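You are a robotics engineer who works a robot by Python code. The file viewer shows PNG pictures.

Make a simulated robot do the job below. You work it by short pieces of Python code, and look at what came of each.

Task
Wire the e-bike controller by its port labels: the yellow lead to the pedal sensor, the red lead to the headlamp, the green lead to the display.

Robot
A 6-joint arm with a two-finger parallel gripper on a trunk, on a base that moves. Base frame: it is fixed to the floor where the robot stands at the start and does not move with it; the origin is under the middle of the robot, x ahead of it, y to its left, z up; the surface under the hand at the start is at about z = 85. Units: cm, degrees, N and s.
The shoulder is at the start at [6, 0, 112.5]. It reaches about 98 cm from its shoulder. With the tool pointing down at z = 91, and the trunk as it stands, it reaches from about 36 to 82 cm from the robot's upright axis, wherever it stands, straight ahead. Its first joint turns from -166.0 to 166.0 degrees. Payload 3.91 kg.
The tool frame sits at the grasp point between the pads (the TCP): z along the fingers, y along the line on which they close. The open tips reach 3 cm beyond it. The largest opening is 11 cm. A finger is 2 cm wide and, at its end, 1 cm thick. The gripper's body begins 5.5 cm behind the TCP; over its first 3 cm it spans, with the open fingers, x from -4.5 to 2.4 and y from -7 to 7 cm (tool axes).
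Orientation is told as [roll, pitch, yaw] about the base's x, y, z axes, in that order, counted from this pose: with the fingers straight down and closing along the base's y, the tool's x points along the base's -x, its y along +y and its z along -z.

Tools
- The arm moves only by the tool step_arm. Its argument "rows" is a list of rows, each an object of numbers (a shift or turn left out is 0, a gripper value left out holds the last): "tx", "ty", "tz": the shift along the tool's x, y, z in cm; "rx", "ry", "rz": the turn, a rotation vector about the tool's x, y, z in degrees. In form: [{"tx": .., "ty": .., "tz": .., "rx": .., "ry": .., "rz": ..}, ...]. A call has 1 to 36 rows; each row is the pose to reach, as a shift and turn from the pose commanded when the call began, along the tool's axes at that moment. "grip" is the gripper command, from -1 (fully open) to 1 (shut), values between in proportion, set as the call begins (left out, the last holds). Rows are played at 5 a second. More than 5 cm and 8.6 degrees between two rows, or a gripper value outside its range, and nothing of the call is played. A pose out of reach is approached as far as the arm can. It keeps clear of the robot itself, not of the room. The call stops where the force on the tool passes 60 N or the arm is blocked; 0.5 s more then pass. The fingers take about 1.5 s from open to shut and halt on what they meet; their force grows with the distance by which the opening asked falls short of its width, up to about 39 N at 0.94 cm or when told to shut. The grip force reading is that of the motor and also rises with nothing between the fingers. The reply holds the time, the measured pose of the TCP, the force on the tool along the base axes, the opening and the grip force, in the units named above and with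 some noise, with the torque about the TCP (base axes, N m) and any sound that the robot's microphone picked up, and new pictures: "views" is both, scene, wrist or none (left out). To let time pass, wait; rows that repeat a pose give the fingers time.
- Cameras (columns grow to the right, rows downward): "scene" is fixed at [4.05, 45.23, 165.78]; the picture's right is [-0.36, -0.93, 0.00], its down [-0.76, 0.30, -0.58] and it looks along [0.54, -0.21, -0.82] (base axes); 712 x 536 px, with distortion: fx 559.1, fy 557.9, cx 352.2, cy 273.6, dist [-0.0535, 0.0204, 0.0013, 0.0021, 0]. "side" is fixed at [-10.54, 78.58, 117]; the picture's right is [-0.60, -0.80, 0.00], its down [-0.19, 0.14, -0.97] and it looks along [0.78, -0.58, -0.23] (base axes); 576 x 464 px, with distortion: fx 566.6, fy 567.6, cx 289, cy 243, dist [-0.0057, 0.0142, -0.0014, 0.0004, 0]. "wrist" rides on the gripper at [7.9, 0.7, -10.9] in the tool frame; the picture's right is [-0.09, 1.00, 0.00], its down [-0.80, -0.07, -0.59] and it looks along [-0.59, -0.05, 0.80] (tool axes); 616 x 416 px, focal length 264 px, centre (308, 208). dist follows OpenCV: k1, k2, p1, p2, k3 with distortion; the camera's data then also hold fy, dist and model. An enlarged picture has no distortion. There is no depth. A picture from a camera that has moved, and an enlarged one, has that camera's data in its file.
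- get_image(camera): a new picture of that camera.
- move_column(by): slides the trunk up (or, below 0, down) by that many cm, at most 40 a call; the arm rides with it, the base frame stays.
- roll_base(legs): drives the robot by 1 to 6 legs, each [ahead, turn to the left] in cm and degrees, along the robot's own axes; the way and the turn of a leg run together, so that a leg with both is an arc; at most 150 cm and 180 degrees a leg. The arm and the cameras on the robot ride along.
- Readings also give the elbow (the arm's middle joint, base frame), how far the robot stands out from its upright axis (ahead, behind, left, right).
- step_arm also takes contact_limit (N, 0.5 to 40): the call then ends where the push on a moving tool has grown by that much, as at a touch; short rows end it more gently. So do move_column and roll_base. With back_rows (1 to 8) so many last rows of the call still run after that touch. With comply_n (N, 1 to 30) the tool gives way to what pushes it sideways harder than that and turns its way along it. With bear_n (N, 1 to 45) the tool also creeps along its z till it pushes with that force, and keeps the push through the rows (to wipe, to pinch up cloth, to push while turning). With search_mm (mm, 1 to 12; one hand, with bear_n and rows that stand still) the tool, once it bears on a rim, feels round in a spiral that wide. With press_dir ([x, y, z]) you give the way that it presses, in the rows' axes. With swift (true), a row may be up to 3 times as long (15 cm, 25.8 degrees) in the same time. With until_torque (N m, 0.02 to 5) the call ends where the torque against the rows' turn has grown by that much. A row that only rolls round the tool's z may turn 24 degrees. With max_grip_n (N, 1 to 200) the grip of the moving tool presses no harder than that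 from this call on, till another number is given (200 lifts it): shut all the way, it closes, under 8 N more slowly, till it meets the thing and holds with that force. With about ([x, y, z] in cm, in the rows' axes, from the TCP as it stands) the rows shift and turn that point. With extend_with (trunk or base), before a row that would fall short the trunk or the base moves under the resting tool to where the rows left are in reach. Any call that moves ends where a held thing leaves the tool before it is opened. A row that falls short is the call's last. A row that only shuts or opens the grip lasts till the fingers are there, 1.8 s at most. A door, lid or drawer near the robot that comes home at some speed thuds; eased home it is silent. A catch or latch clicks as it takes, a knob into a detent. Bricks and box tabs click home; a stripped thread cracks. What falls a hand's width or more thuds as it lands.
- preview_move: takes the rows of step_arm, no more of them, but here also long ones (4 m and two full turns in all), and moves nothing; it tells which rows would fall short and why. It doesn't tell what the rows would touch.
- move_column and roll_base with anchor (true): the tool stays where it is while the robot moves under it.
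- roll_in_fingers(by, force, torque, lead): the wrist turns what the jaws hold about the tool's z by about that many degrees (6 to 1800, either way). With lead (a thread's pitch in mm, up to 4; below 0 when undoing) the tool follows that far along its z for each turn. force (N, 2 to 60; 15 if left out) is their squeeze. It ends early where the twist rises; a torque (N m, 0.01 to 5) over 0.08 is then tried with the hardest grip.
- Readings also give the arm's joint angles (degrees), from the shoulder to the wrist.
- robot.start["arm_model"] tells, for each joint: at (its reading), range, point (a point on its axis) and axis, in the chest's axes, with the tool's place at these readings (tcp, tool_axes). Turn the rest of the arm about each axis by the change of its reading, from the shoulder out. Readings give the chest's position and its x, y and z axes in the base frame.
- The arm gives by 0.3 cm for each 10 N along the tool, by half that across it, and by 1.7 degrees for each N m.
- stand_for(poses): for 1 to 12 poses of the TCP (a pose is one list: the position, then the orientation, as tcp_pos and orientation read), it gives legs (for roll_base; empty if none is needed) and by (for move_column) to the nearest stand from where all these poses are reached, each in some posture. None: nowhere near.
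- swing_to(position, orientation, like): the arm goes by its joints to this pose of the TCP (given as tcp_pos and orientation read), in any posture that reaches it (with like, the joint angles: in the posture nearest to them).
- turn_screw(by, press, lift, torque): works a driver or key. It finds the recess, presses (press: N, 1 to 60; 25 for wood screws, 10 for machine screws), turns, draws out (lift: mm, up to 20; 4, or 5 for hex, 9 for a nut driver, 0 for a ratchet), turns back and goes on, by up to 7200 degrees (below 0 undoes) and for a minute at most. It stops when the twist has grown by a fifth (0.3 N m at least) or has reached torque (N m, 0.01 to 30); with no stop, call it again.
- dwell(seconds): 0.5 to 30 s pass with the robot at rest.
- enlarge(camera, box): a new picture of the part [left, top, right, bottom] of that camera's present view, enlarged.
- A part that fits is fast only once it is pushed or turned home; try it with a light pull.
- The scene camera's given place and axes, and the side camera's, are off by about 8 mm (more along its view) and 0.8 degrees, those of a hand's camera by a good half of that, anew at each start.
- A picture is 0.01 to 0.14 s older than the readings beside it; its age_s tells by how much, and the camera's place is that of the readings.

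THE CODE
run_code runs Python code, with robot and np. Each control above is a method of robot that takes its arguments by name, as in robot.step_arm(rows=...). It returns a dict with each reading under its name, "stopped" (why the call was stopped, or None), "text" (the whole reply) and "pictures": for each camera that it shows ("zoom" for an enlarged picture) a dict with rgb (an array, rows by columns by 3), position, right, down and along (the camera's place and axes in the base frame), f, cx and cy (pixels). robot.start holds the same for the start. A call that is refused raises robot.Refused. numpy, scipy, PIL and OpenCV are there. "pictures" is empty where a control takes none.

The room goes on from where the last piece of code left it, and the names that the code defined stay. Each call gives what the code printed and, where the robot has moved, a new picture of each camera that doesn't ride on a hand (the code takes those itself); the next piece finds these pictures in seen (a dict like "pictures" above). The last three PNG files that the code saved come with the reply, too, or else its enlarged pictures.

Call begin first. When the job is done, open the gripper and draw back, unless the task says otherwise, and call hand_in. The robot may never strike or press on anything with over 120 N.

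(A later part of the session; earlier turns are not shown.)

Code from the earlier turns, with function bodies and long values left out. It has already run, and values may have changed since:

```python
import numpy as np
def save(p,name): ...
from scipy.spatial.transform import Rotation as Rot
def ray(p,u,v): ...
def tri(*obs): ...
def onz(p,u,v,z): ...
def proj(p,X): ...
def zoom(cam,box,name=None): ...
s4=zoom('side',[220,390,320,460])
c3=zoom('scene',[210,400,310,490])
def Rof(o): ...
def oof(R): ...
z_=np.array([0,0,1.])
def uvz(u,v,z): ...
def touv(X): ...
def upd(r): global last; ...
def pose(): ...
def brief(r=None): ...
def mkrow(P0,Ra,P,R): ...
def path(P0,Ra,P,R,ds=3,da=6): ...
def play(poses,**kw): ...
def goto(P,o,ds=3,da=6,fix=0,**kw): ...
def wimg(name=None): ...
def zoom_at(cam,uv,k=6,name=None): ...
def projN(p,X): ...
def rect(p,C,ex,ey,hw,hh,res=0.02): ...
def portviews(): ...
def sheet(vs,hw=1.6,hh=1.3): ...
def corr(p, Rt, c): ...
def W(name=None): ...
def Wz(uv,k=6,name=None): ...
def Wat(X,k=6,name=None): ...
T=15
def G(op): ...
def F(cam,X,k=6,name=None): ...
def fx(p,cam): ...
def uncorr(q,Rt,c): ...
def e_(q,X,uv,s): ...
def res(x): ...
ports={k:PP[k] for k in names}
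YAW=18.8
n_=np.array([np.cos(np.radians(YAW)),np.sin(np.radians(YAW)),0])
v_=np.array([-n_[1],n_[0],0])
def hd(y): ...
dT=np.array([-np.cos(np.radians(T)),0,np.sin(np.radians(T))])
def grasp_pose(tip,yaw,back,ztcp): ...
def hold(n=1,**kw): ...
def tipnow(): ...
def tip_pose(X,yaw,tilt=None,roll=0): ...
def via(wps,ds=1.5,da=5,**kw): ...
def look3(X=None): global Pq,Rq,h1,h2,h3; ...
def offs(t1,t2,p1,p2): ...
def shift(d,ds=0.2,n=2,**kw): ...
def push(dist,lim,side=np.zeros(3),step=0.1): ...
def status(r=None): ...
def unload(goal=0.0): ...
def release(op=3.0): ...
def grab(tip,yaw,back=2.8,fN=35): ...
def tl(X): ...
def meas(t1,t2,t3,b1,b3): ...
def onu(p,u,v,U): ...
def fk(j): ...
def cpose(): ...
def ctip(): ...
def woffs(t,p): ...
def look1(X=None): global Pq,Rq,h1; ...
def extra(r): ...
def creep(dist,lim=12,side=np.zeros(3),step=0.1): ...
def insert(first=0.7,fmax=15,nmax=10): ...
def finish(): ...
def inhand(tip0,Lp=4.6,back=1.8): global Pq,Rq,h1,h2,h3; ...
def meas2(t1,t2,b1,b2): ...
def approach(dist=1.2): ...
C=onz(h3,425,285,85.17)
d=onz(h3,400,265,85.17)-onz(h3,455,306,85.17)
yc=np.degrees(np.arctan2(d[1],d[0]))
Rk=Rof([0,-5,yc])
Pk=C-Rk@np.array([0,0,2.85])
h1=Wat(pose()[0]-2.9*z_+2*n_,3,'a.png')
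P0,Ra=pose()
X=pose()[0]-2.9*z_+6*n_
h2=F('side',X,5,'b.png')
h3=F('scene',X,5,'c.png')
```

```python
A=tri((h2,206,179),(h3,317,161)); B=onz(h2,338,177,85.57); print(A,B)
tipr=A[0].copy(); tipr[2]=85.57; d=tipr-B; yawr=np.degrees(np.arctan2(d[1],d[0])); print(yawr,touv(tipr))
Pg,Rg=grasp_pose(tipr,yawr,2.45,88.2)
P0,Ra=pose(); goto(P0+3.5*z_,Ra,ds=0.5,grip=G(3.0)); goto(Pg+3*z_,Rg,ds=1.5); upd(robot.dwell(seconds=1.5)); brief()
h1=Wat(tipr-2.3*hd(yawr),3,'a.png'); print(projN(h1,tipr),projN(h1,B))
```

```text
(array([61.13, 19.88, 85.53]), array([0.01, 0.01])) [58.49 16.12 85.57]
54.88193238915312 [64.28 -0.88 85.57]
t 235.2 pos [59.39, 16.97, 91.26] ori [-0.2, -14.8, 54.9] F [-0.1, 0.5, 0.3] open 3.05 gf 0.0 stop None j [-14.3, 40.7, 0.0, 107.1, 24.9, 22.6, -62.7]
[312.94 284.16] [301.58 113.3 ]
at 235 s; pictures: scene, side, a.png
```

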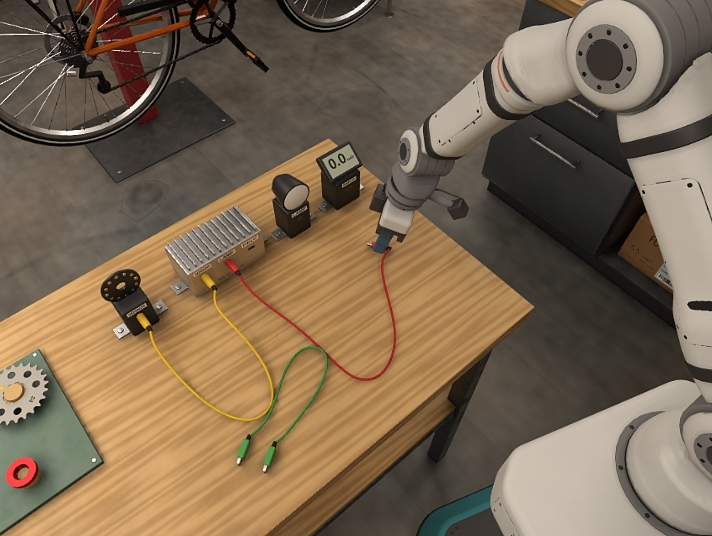

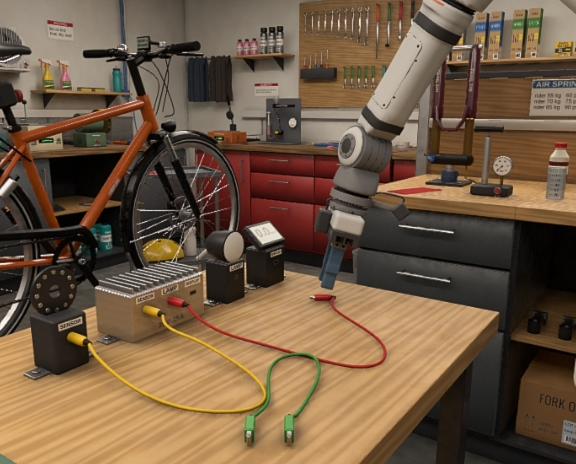

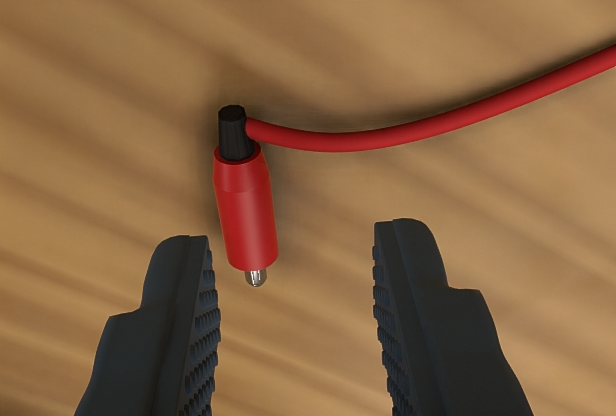

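```python
tipr=onz(h1,257,283,85.57); bkr=onz(h1,231.5,114,85.57); d=tipr-bkr; yawr=np.degrees(np.arctan2(d[1],d[0])); print(tipr,yawr,np.linalg.norm(d))
for uv,z in (((260,131),85.55),((300,141),85.45),((345,141),85.35),((400,132),85.25)):
    q=onz(h1,*uv,z)-tipr; print(-q@hd(yawr),q@hd(yawr+90))
Pg,Rg=grasp_pose(tipr,yawr,2.4,88.2)
goto(Pg+2.3*z_,Rg,ds=0.7,grip=G(2.6)); upd(robot.dwell(seconds=1)); brief()
h1=Wat(tipr-2.3*hd(yawr),4,'a.png'); print(projN(h1,tipr),projN(h1,bkr))
```

```text
[62.15 18.96 85.57] 55.29942545119021 4.539168988776655
4.095543215878183 0.520719741994454
3.721857705302103 1.3105235225245855
3.564743680838979 2.241410631802566
3.5987154475956413 3.3894389029960874
t 237.1 pos [60.36, 16.51, 90.45] ori [0.1, -15.1, 55.2] F [-0.2, 0.2, -0.6] open 2.73 gf 0.2 stop None j [-13.2, 42.5, 0.0, 105.4, 26.8, 23.1, -65.9]
[315.42 312.19] [295.81  82.35]
at 237 s; pictures: scene, side, a.png
```

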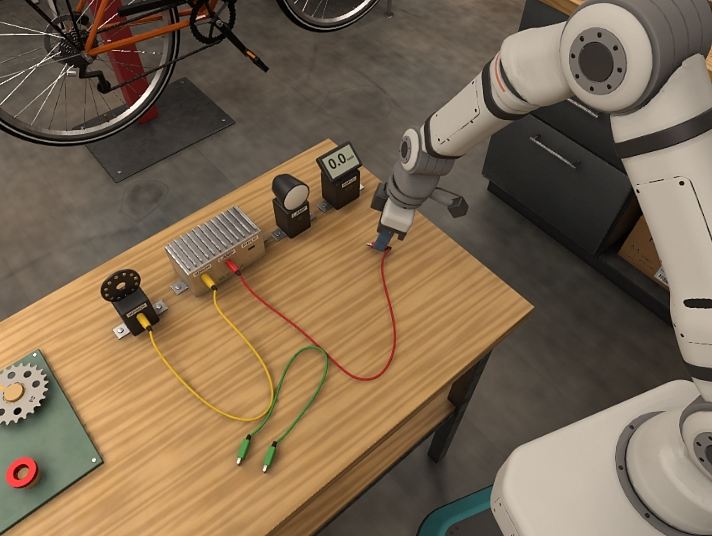

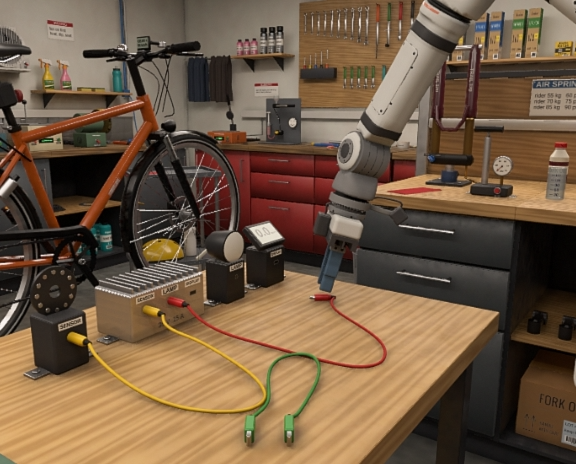

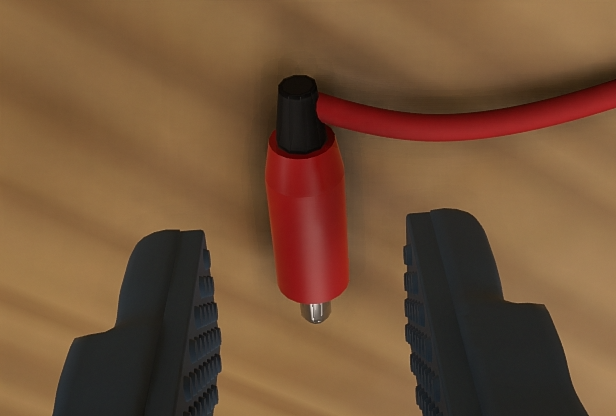

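```python
tipr=onz(h1,316,316,85.57); bkr=onz(h1,297.5,87,85.57); d=tipr-bkr; yawr=np.degrees(np.arctan2(d[1],d[0])); print(tipr,yawr)
Pg,Rg=grasp_pose(tipr,yawr,2.45,88.2)
goto(Pg+0.7*hd(yawr)+1.5*z_,Rg,ds=0.5)
goto(Pg+0.7*hd(yawr)+0.25*z_,Rg,ds=0.3,contact_limit=3); print(cpose()[0]-Pg)
shift(-0.7*hd(yawr),ds=0.15,n=1,contact_limit=3); upd(robot.dwell(seconds=0.5)); print(cpose()[0]-Pg)
P0,Ra=pose(); play(path(P0,Ra,P0-0.6*z_,Ra,ds=0.08),contact_limit=2.5); print('down',cpose()[0]-Pg)
h1=Wat(tipr-2.3*hd(yawr),4,'a.png'); print(projN(h1,tipr),projN(h1,bkr))
```

```text
[62.2  19.04 85.57] 55.12236088564361
[0.31 0.54 0.46]
[-0.01  0.03  0.29]
STOPPED stopped in row 7: the force on the tool changed by as much as was asked; the commanded pose now lies on the row's line, as far along as the tool got
down [-0.11  0.03 -0.  ]
[318.82 309.62] [297.56  80.86]
at 245 s; pictures: scene, side, a.png
```

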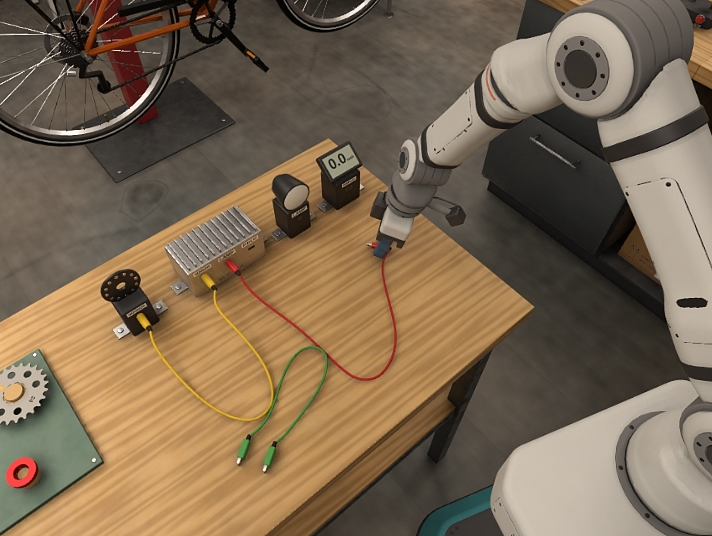

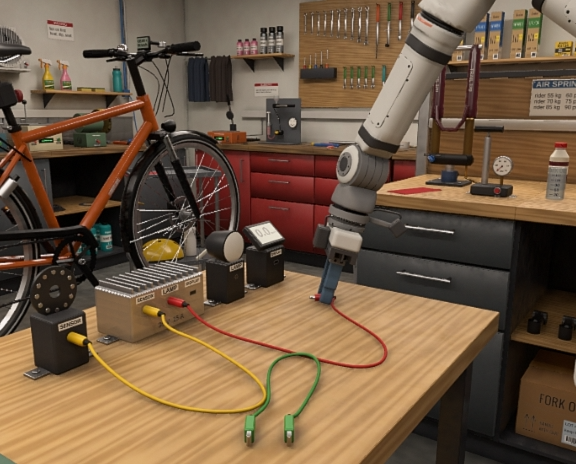

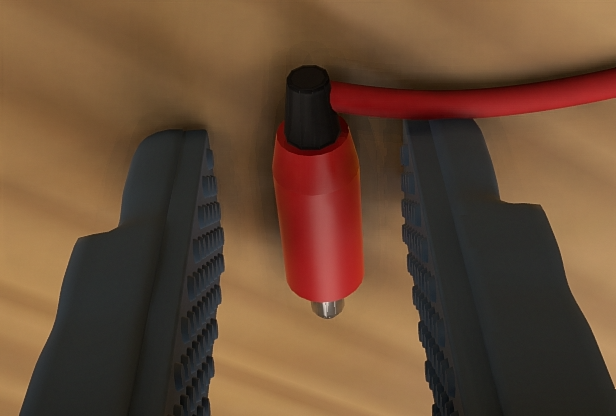

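```python
hold(8,grip=1,max_grip_n=35); brief()
tip_t=np.array([0,0,2.72])+2.42*dT
P0,Ra=pose(); via([(P0+2*z_,Ra),(P0+4*z_+3*v_,Rof([0,-T,55]))],ds=0.7); inhand(tip_t)
```

```text
t 247.3 pos [60.31, 16.52, 88.16] ori [0.0, -14.8, 55.0] F [-0.3, 1.1, 1.8] open 1.13 gf 32.9 stop None j [-13.4, 44.9, 0.0, 105.0, 28.0, 21.2, -67.0]
t 250.0 pos [59.49, 19.27, 92.13] ori [0.1, -14.8, 55.0] F [-0.6, 1.0, -0.3] open 1.13 gf 32.6 stop None j [-16.6, 40.3, 0.0, 105.8, 23.0, 24.0, -58.6]
[312.77 285.82] [293.23  52.99]
[290.04 231.55] [453.43 229.99]
[357.3  269.13] [509.31 297.38]
at 250 s; pictures: scene, side, a.png, b.png, c.png
```

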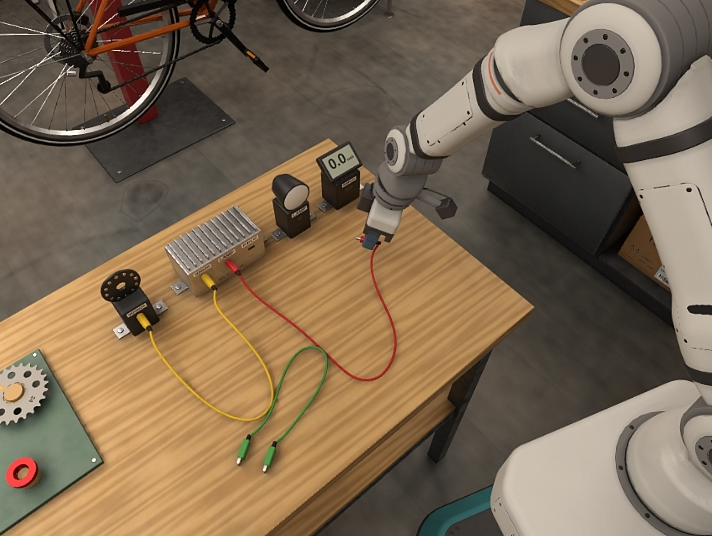

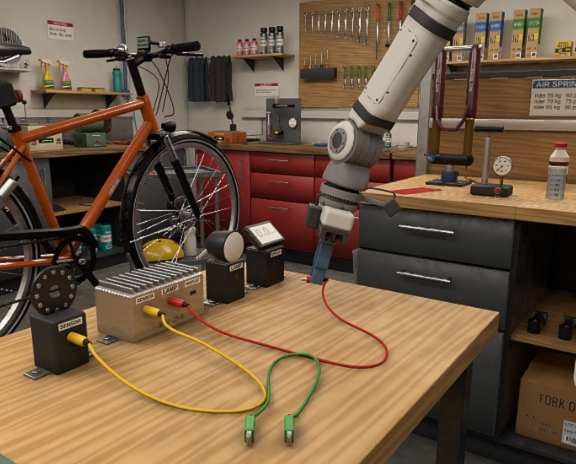

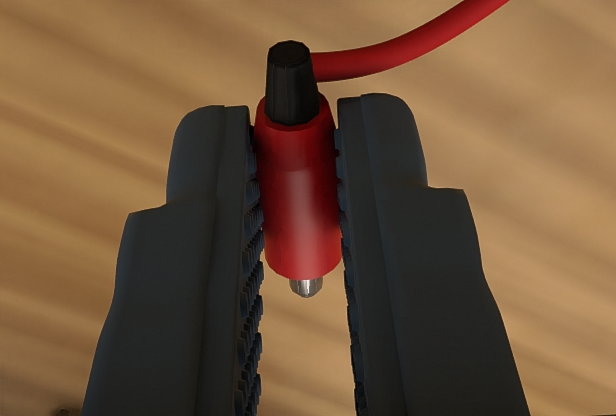

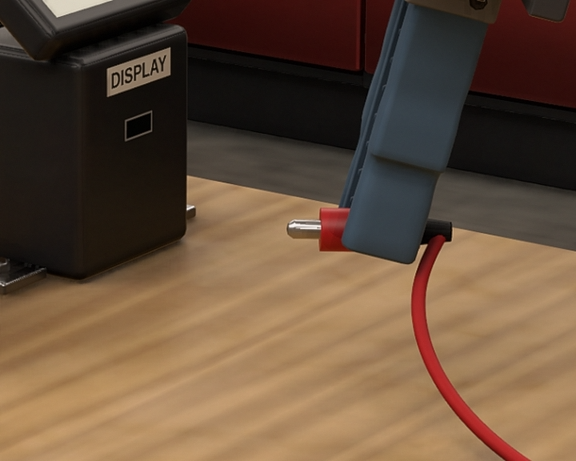

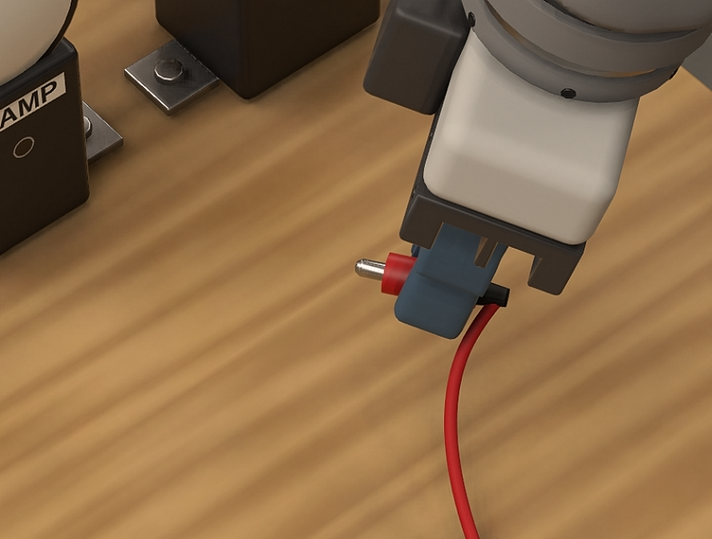

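```python
tip_t=meas2((306.5,290),(286.5,229),(288.5,52),(452,231)); print(tl(tri((h2,286.5,229),(h3,356,266))[0]))
tgt=ports['L']
via([tip_pose(tgt-7*n_-1*v_,YAW+5)],ds=1.2); approach(); F('side',tgt+4*z_,4,'b.png');
```

```text
tip [-2.43 -0.11  3.34] [0.02 0.02] back [ 2.09 -0.06  2.21] [0.01 0.01] len 4.657325081934161 dir [-0.97 -0.01  0.24] nom [-0.97  0.    0.26]
[-2.42 -0.08  3.32]
t 254.9 pos [65.13, 28.17, 92.01] ori [0.3, -14.9, 18.6] F [0.7, 0.0, -1.1] open 1.13 gf 32.7 stop None j [-26.0, 48.0, 0.0, 89.2, -3.4, 28.1, 10.1]
tip [308.48 209.45] port [297.28 273.22] [-1.2   0.2   0.08]
at 255 s; pictures: scene, side, a.png, b.png
```

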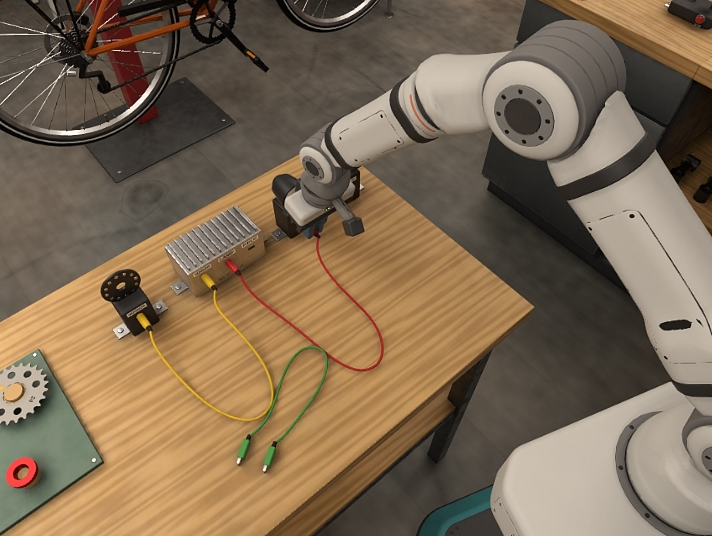

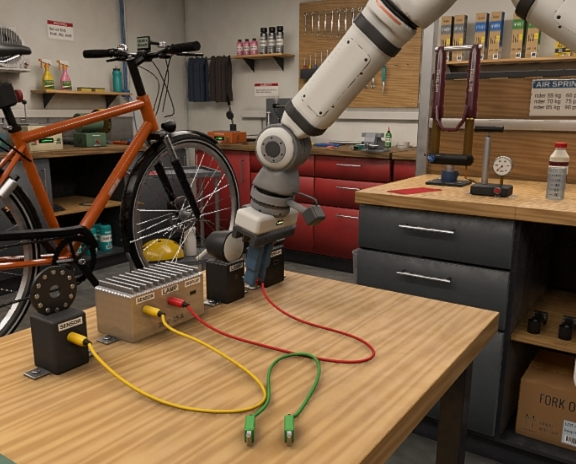

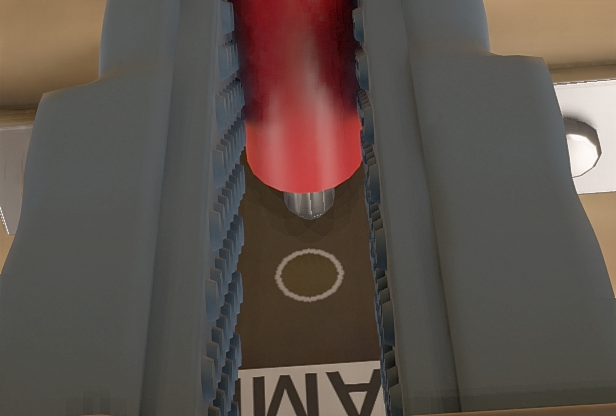

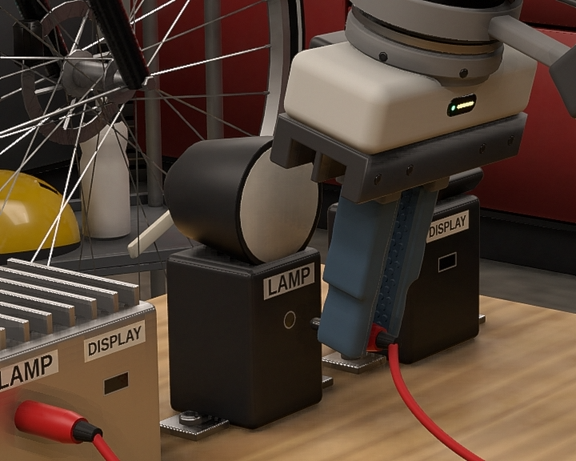

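```python
e=woffs((310.5,209),(309.5,274.5))
shift(-e-0.4*n_,n=1); upd(robot.dwell(seconds=0.6)); look1()
```

```text
tip-port [-1.2   0.08  0.04] by camera place [-1.2   0.2   0.08] by reading [-1.24  0.03 -0.02]
tip [308.56 209.47] port [296.21 241.07] [-0.48  0.17 -0.04]
at 257 s; pictures: scene, side, a.png
```

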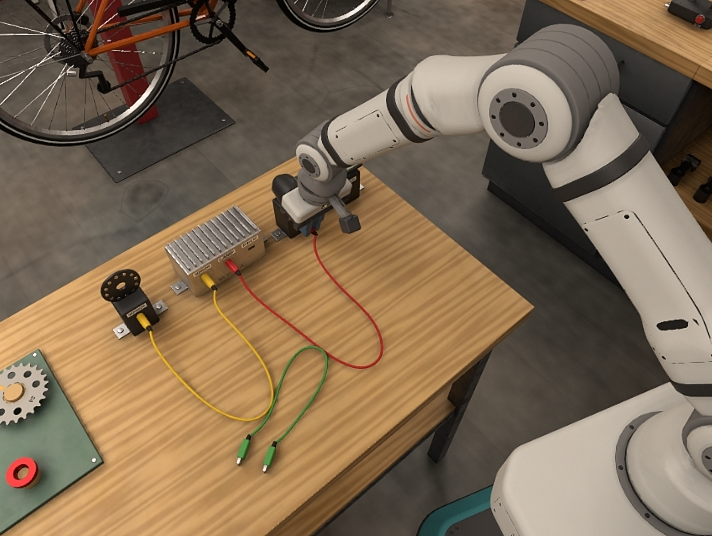

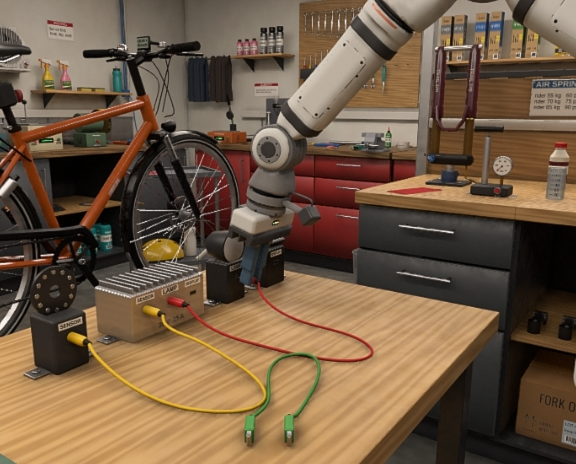

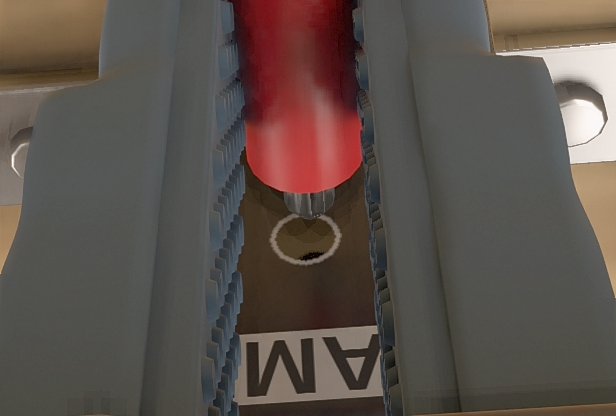

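```python
e=woffs((310.5,209),(306,240))
shift(-(e-n_*(e@n_)),n=1); upd(robot.dwell(seconds=0.5))
print(insert(0.75)); look1(tgt-0.8*n_)
```

```text
tip-port [-0.48  0.08 -0.04] by camera place [-0.48  0.17 -0.04] by reading [-0.43  0.06 -0.08]
tip [0.11 0.03 0.08] F [-1.47 -0.67 -1.35] [0.2, -14.7, 18.6] 1.13 []
tip [ 0.33  0.09 -0.01] F [-6.01 -0.83 -1.59] [0.2, -14.5, 18.6] 1.13 []
tip [ 0.45 -0.08 -0.08] F [-7.79 -2.53 -0.5 ] [0.1, -14.3, 18.5] 1.13 []
tip [ 0.56 -0.03 -0.08] F [-9.88 -1.16 -0.83] [0.2, -14.3, 18.6] 1.13 []
tip [ 0.97 -0.05 -0.07] F [-8.93 -0.22 -1.43] [0.3, -14.2, 18.7] 1.13 ['heard: snap']
tip [ 0.96 -0.01 -0.05] F [-13.93  -1.32  -0.75] [0.3, -13.9, 18.6] 1.13 []
tip [ 1.06  0.06 -0.06] F [-16.87  -1.81  -0.48] [0.1, -13.7, 18.6] 1.13 []
True
tip [326.43 329.04] port [314.44 265.56] [ 1.06  0.06 -0.06]
at 271 s; pictures: scene, side, a.png
```

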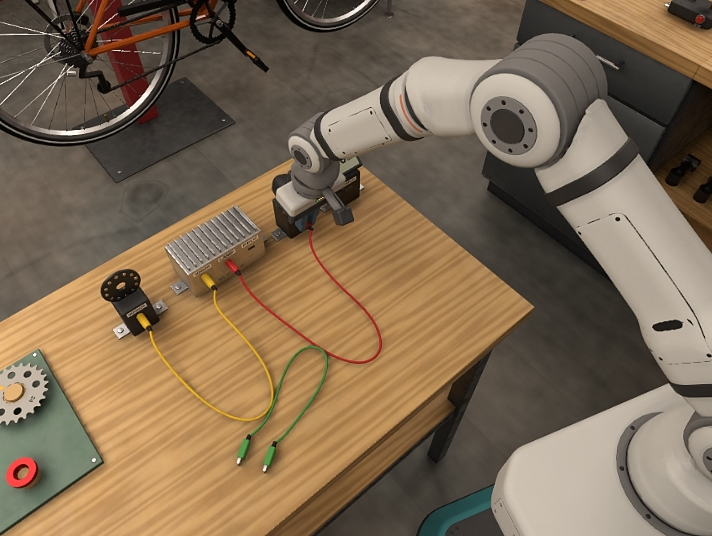

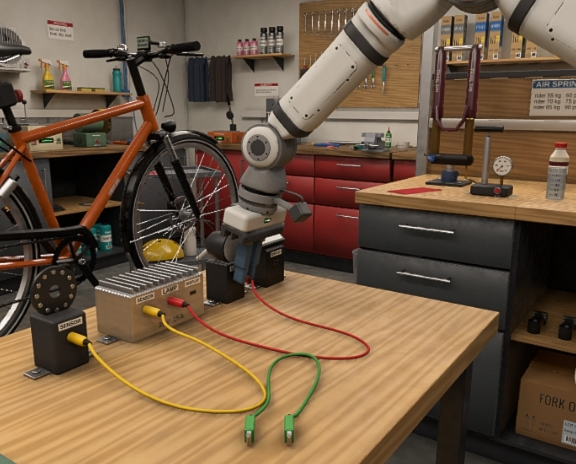

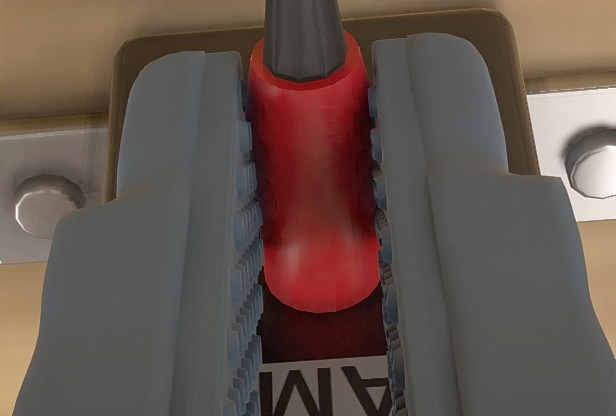

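```python
finish()
via([(uvz(62,8,102),Rof([0,-T,30])),(uvz(52,5,104),Rof([0,-T,90]))],ds=3,da=7); upd(robot.dwell(seconds=0.5)); brief()
F('side',ports['L']+4*v_,3.5,'a.png'); h2=F('side',np.array([32,48,85.8]),6,'b.png'); h3=F('scene',np.array([37,44,85.6]),3.5,'c.png')
```

```text
tip [ 1.07  0.01 -0.08] F [-12.28  -2.85  -1.04] [0.1, -14.0, 18.5] 1.13 []
tip [0.99 0.1  0.01] F [-6.24 -2.69 -1.86] [0.2, -14.3, 18.5] 1.13 []
tip [ 1.   -0.07 -0.04] F [-4.54 -0.59 -1.92] [0.3, -14.5, 18.6] 1.13 []
tip [ 0.98 -0.   -0.12] F [-0.8  -3.03 -1.36] [0.1, -14.5, 18.5] 1.13 []
tip [ 1.01 -0.11 -0.09] F [ 1.52 -2.2  -1.77] [0.2, -14.8, 18.6] 1.13 []
tip [ 0.97 -0.03 -0.02] F [ 3.85 -1.95 -1.8 ] [0.2, -15.1, 18.6] 1.13 []
tip [ 0.96  0.   -0.09] F [-2.01 -2.52 -1.17] [0.3, -14.7, 18.4] 1.13 []
t 284.6 pos [65.11, 28.09, 96.91] ori [-0.2, -15.0, 18.6] F [0.7, 0.0, 0.5] open 2.98 gf 0.1 stop None j [-26.1, 43.4, 0.0, 89.1, -3.9, 32.6, 10.5]
t 288.2 pos [47.57, 21.55, 103.98] ori [-0.1, -15.3, 90.2] F [0.6, 0.9, 0.0] open 2.98 gf 0.2 stop None j [-21.1, 19.6, 0.0, 118.5, 23.4, 38.6, -87.2]
at 288 s; pictures: scene, side, a.png, b.png, c.png
```

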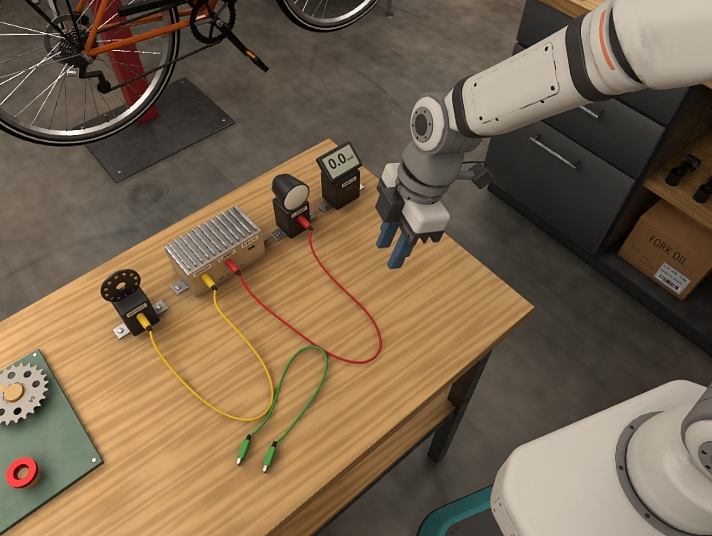

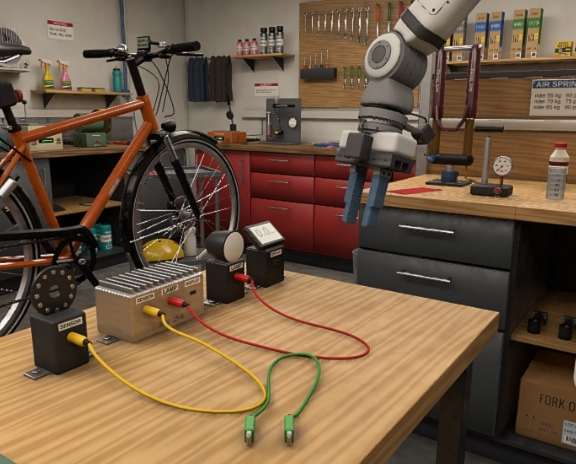

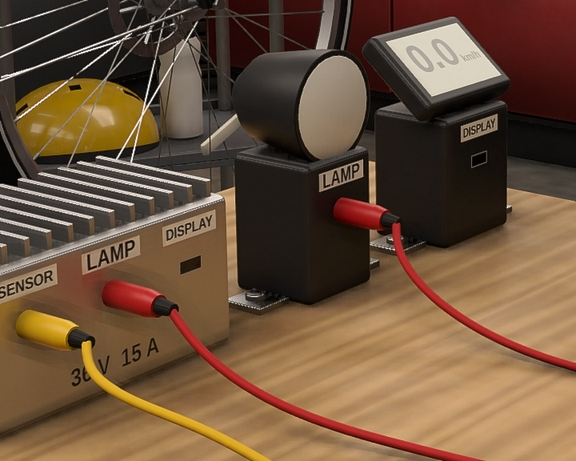

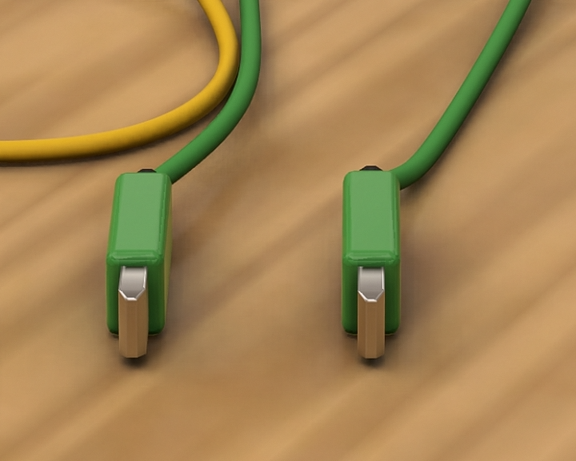

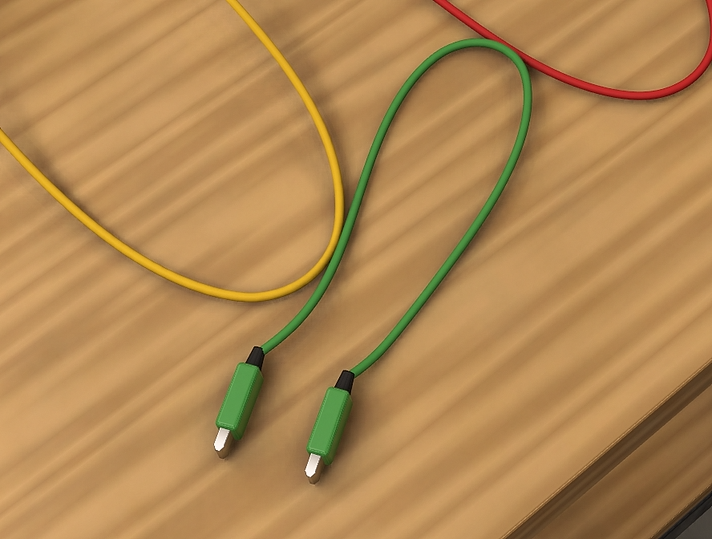

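```python
h3=F('scene',np.array([32,48.5,85.8]),6,'a.png')
s4c=fx(s4,'side'); c3c=fx(c3,'scene')
G_={}
for nm,pts in {'L':dict(tiptop=((165,298),(226,380)),tipbot=((165,357),(234,392)),fronttop=((166,256),(238,337)),backtop=((174,175),(278,233))),
               'R':dict(tiptop=((398,298),(381,421)),tipbot=((398,357),(388,435)),fronttop=((398,256),(394,379)),backtop=((397,174),(430,274)))}.items():
    for k,(a_,b_) in pts.items():
        X,r_=tri((s4c,*a_),(c3c,*b_)); G_[nm,k]=X; print(nm,k,X,r_)
    d=G_[nm,'fronttop']-G_[nm,'backtop']; print(np.degrees(np.arctan2(d[1],d[0])),np.linalg.norm(d))
print('thick',np.linalg.norm(onz(s4c,370,256,86.5)-onz(s4c,426,256,86.5)),'pin',np.linalg.norm(onz(s4c,385,280,86.3)-onz(s4c,411,280,86.3)))
mid=np.mean([G_[a_,b_] for a_ in 'LR' for b_ in ('fronttop','backtop')],0); print(mid,touv(mid))
via([(np.array([38,40,101]),Rof([0,-5,125])),(np.r_[mid[:2],93.5],Rof([0,0,145]))],ds=2.5,da=7,grip=G(0.15)); upd(robot.dwell(seconds=0.5)); brief()
h1=Wat(mid,2.5,'b.png')
for k,X in G_.items(): print(k,projN(h1,X))
```

```text
L tiptop [31.27 51.67 86.19] [0.01 0.01]
L tipbot [31.33 51.65 85.03] [0.01 0.01]
L fronttop [32.1  51.11 86.38] [0.02 0.02]
L backtop [34.24 49.55 86.38] [0.01 0.01]
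143.79777910950932 2.650735393810542
R tiptop [28.98 48.45 86.15] [0.02 0.02]
R tipbot [28.97 48.44 85.02] [0.01 0.01]
R fronttop [29.75 47.87 86.36] [0.02 0.02]
R backtop [31.86 46.33 86.41] [0.03 0.03]
143.74466049214405 2.612186590858499
thick 0.9624271451359894 pin 0.4439462426697457
[31.99 48.72 86.38] [45.98 35.81 86.38]
t 292.1 pos [31.84, 48.42, 93.33] ori [0.1, -0.1, 144.8] F [0.8, -0.3, -0.4] open 0.01 gf 20.8 stop None j [-62.0, 40.6, 0.0, 100.8, 0.1, 38.7, -82.9]
('L', 'tiptop') [249.53 280.55]
('L', 'tipbot') [251.23 261.58]
('L', 'fronttop') [243.81 254.48]
('L', 'backtop') [232.2  167.37]
('R', 'tiptop') [376.92 271.31]
('R', 'tipbot') [374.37 254.4 ]
('R', 'fronttop') [377.79 245.62]
('R', 'backtop') [378.15 159.02]
at 292 s; pictures: scene, side, a.png, b.png
```

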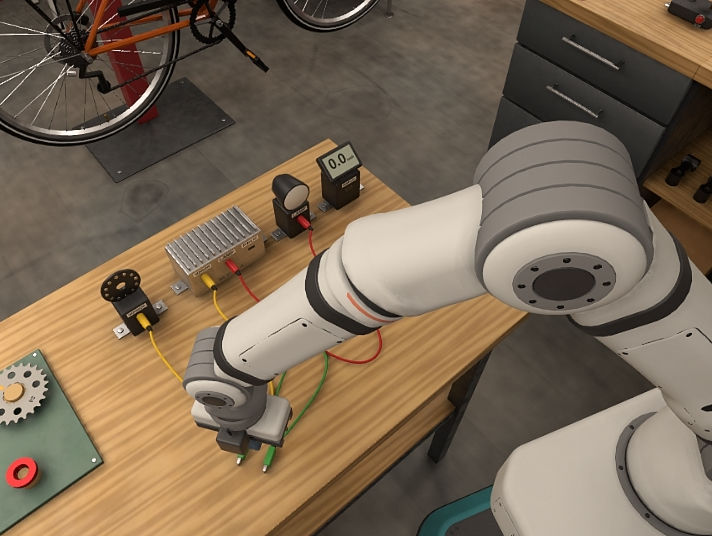

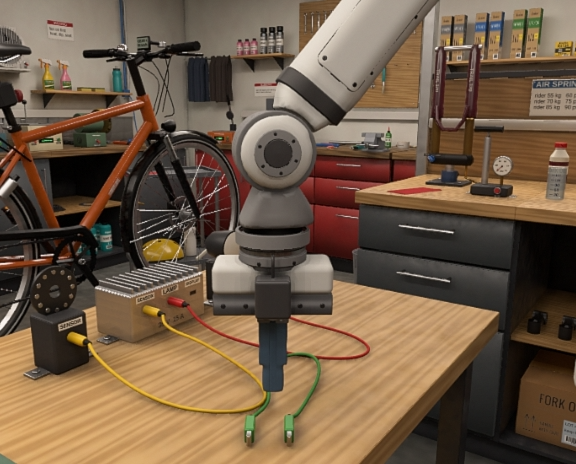

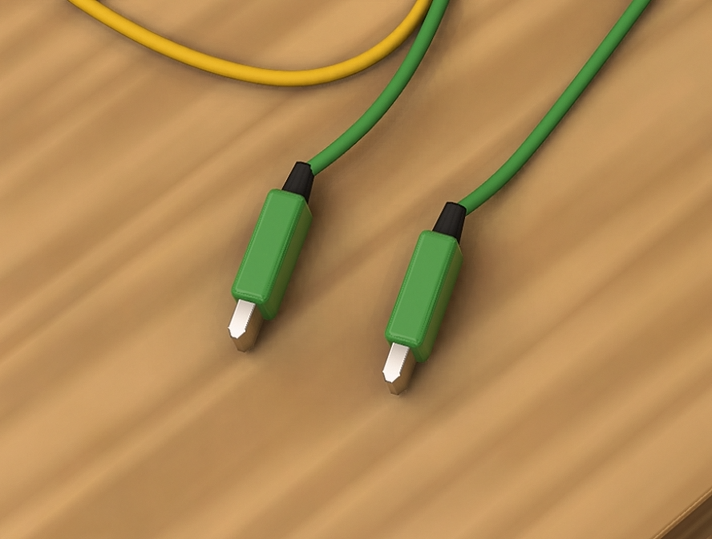

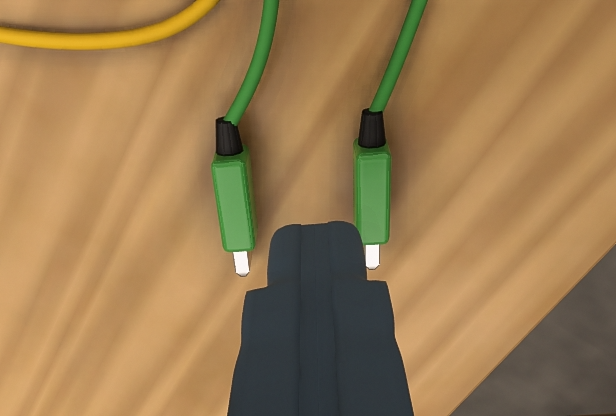

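```python
pts=[onz(h1,*uv,86.38) for uv in ((237,249),(228,160),(375,243),(373,152))]; mid=np.mean(pts,0); print(mid)
yg=144.0; lat=hd(yg-90)
Pc=cpose()[0]; goal=np.r_[mid[:2],90.2]
P0,Ra=pose(); goto(P0+(goal-Pc),Rof([0,0,yg]),ds=0.6,contact_limit=3); upd(robot.dwell(seconds=0.5)); print(cpose()[0]-goal,pose()[0]-goal)
shift(-1.2*z_,ds=0.2,n=1,contact_limit=3); upd(robot.dwell(seconds=0.5)); print(cpose()[0],pose()[0])
F('side',mid,6,'a.png')
shift(1.7*lat,ds=0.15,n=1,contact_limit=4); upd(robot.dwell(seconds=0.8)); brief()
F('side',mid,6,'b.png');
```

```text
[32.2  48.71 86.38]
[-0.14  0.21  0.37] [-0.09  0.32  0.25]
[32.2  48.71 89.19] [32.09 48.98 89.33]
t 300.6 pos [33.25, 50.14, 89.17] ori [0.2, -0.1, 144.4] F [-0.2, 0.3, -0.1] open 0.01 gf 20.6 stop None j [-61.6, 46.9, 0.0, 96.1, 0.1, 37.1, -82.8]
at 301 s; pictures: scene, side, a.png, b.png
```

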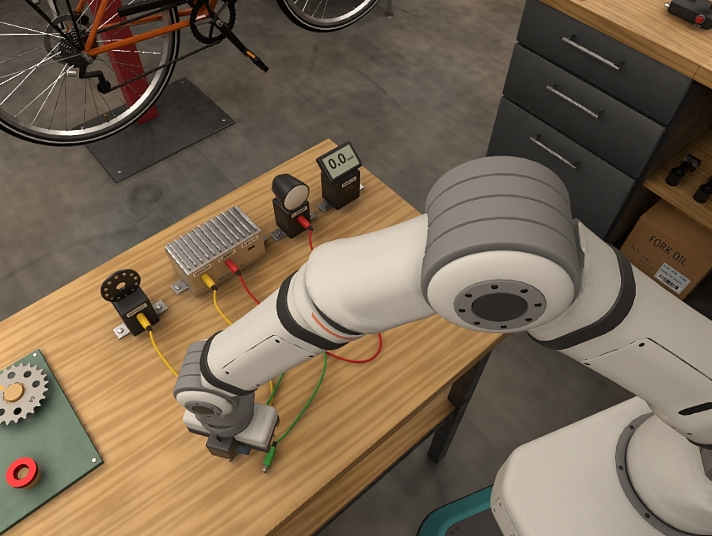

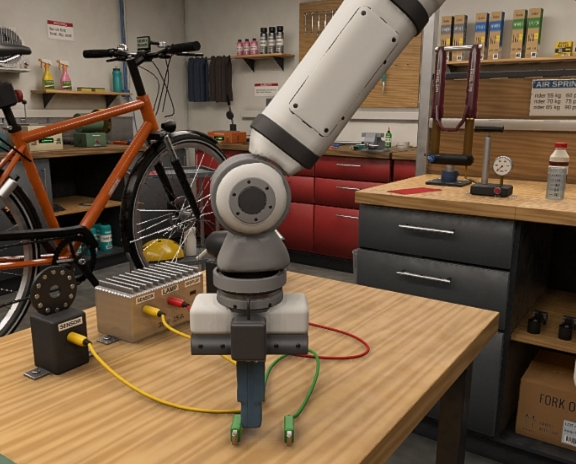

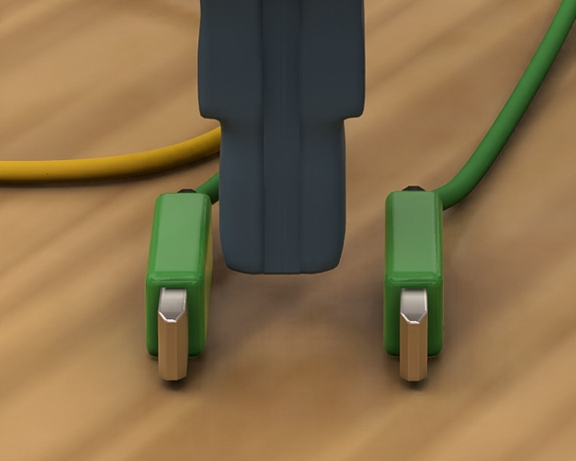

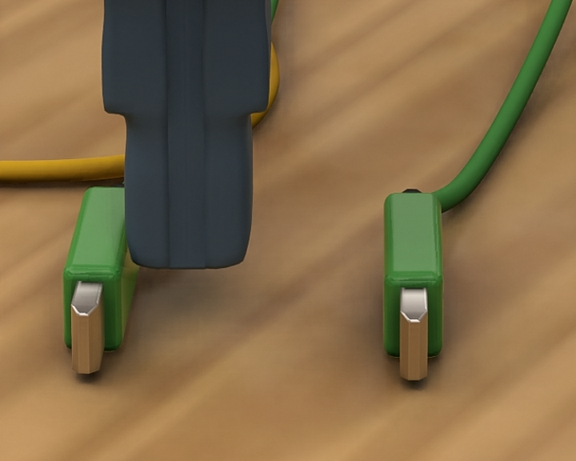

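```python
shift(-0.4*lat,n=0); shift(3.5*z_,ds=0.7,n=0)
shift(2.0*lat,ds=0.7,n=3,grip=G(2.6)); upd(robot.dwell(seconds=0.6)); brief()
h1=Wat(mid+3.3*lat,3.5,'a.png')
for sg in (1,-1):
    Rr=Rot.from_rotvec(sg*np.radians(45)*hd(10)).as_matrix()@Rof([0,0,10]); Pp=uvz(50,0,86.2)-3*Rr[:,2]
    print(sg,Rr[:,2],robot.stand_for(poses=[[*map(float,Pp),*map(float,oof(Rr))]])['text'])
    P0,Ra=pose(); P1=uvz(50,0,95); R1=Rof([0,0,10])
    print(robot.preview_move(rows=[mkrow(P0,Ra,uvz(48,18,98),Rof([0,0,80])),mkrow(P0,Ra,P1,R1),mkrow(P0,Ra,Pp,Rr)])['text'])
```

```text
t 304.9 pos [34.05, 51.6, 92.95] ori [0.2, -0.1, 144.4] F [0.5, 0.0, 0.2] open 2.61 gf 0.1 stop None j [-61.4, 45.1, 0.0, 92.3, 0.1, 42.6, -83.0]
1 [-0.12  0.7  -0.71] legs: []
by: 0.0
every row is in reach
-1 [ 0.12 -0.7  -0.71] legs: []
by: 0.0
every row is in reach
at 305 s; pictures: scene, side, a.png
```

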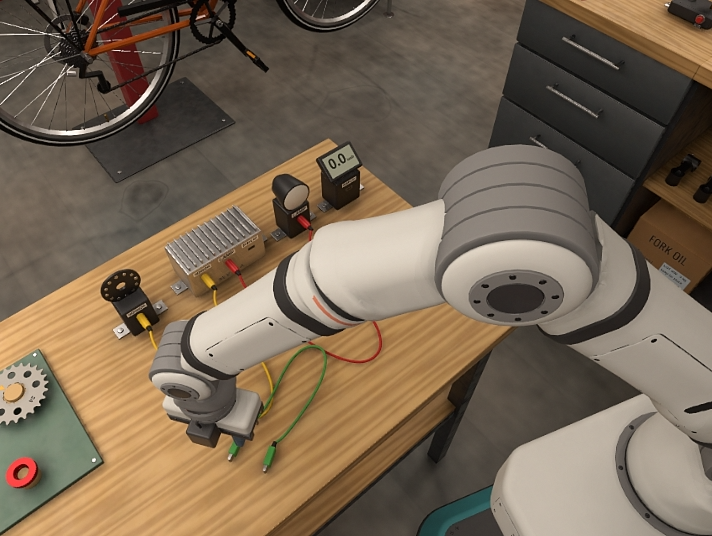

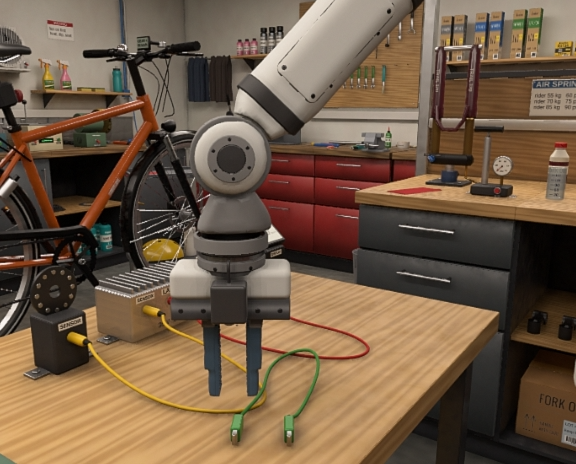

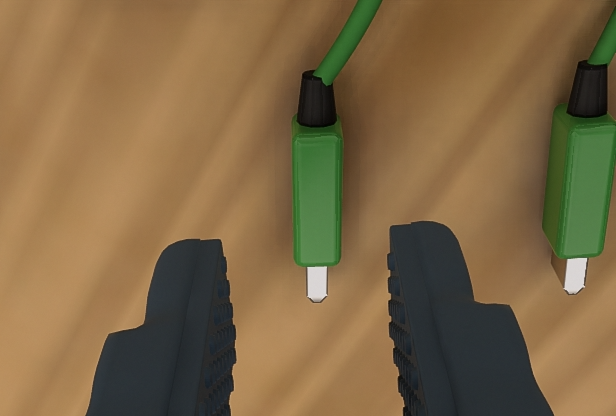

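```python
def grab_edge(fr,bk):
    A=onz(h1,*fr,86.4);B=onz(h1,*bk,86.4); d=A-B; y=np.degrees(np.arctan2(d[1],d[0])); c=(A+B)/2; print(c,y,np.linalg.norm(d))
    goal=np.r_[c[:2],90.2]; Pc=cpose()[0]; P0,Ra=pose()
    goto(P0+(goal-Pc),Rof([0,0,y]),ds=0.6,contact_limit=3); upd(robot.dwell(seconds=0.5))
    m=(cpose()[0]+pose()[0])/2; print(m-goal)
    shift(np.r_[c[:2],88.68]-m,ds=0.25,n=1,contact_limit=3); upd(robot.dwell(seconds=0.5)); print(cpose()[0],pose()[0])
    hold(8,grip=1,max_grip_n=25); brief()
    P0,Ra=pose(); goto(P0+3*z_,Ra,ds=0.7); upd(robot.dwell(seconds=0.5)); brief()
grab_edge((317,264),(317.5,133))
F('side',pose()[0]-3*z_,6,'a.png')
via([(uvz(48,35,99),Rof([0,0,130])),(uvz(47,24,103),Rof([0,0,90]))],ds=1.2); brief()
```

```text
[34.16 51.17 86.4 ] 140.3880272799495 2.711095201078097
[-0.14  0.18 -0.07]
[34.42 50.99 88.85] [34.25 51.13 88.78]
t 311.6 pos [34.28, 51.15, 88.75] ori [0.0, -0.1, 140.2] F [-0.3, -0.9, 1.4] open 0.92 gf 22.4 stop None j [-61.0, 48.9, 0.0, 92.9, 0.2, 38.2, -79.4]
t 313.5 pos [34.16, 51.19, 91.72] ori [0.0, -0.1, 140.2] F [1.3, 0.2, -0.3] open 0.92 gf 22.6 stop None j [-61.1, 45.7, 0.0, 93.3, 0.2, 40.9, -79.3]
t 317.4 pos [36.81, 37.84, 102.98] ori [-0.2, -0.1, 90.1] F [-0.3, 0.8, -0.6] open 0.92 gf 22.4 stop None j [-51.0, 24.6, 0.0, 111.0, -0.1, 44.2, -39.1]
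at 317 s; pictures: scene, side, a.png
```

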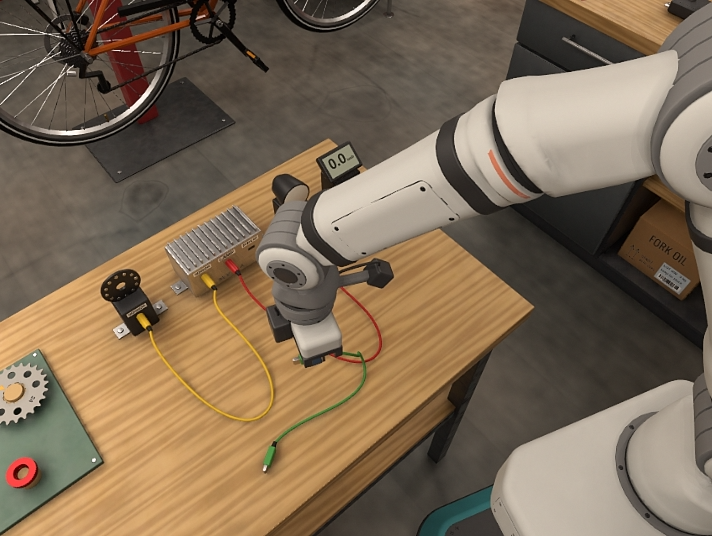

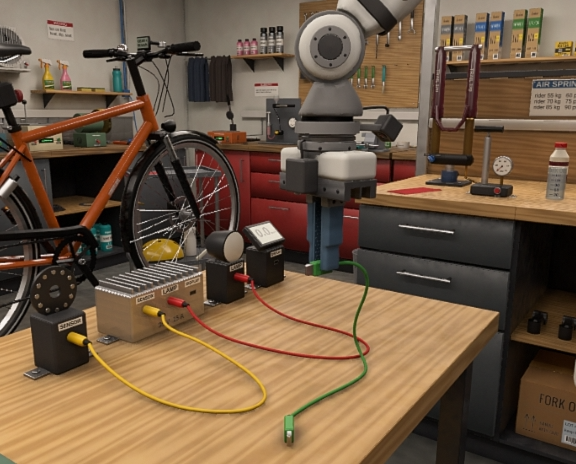

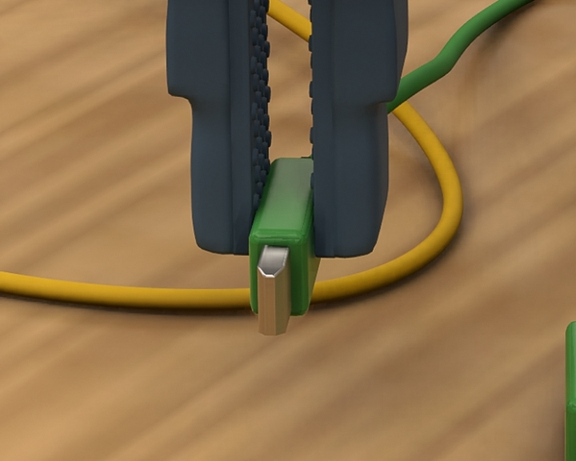

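```python
def rolled(yaw,deg): return Rot.from_rotvec(np.radians(deg)*hd(yaw)).as_matrix()@Rof([0,0,yaw])
def at_tips(X,R): return (np.array(X)-3*R[:,2],R)
via([(uvz(47,12,99),Rof([0,0,45])),(uvz(48,2,94),Rof([0,0,10])),at_tips(uvz(48,0,89.5),rolled(10,45))],ds=1.2,da=4)
via([at_tips(uvz(48,0,87.6),rolled(10,45))],ds=0.4,contact_limit=3); upd(robot.dwell(seconds=0.5)); brief()
F('side',uvz(48,-3,90),3,'a.png'); Wat(uvz(48,0,87.6),3,'b.png');
```

```text
t 326.6 pos [45.79, 13.32, 89.63] ori [45.0, -0.5, 10.0] F [0.7, 0.1, 0.2] open 0.92 gf 22.6 stop None j [1.3, 42.8, 0.0, 123.8, 67.2, 49.0, -73.2]
at 327 s; pictures: scene, side, a.png, b.png
```

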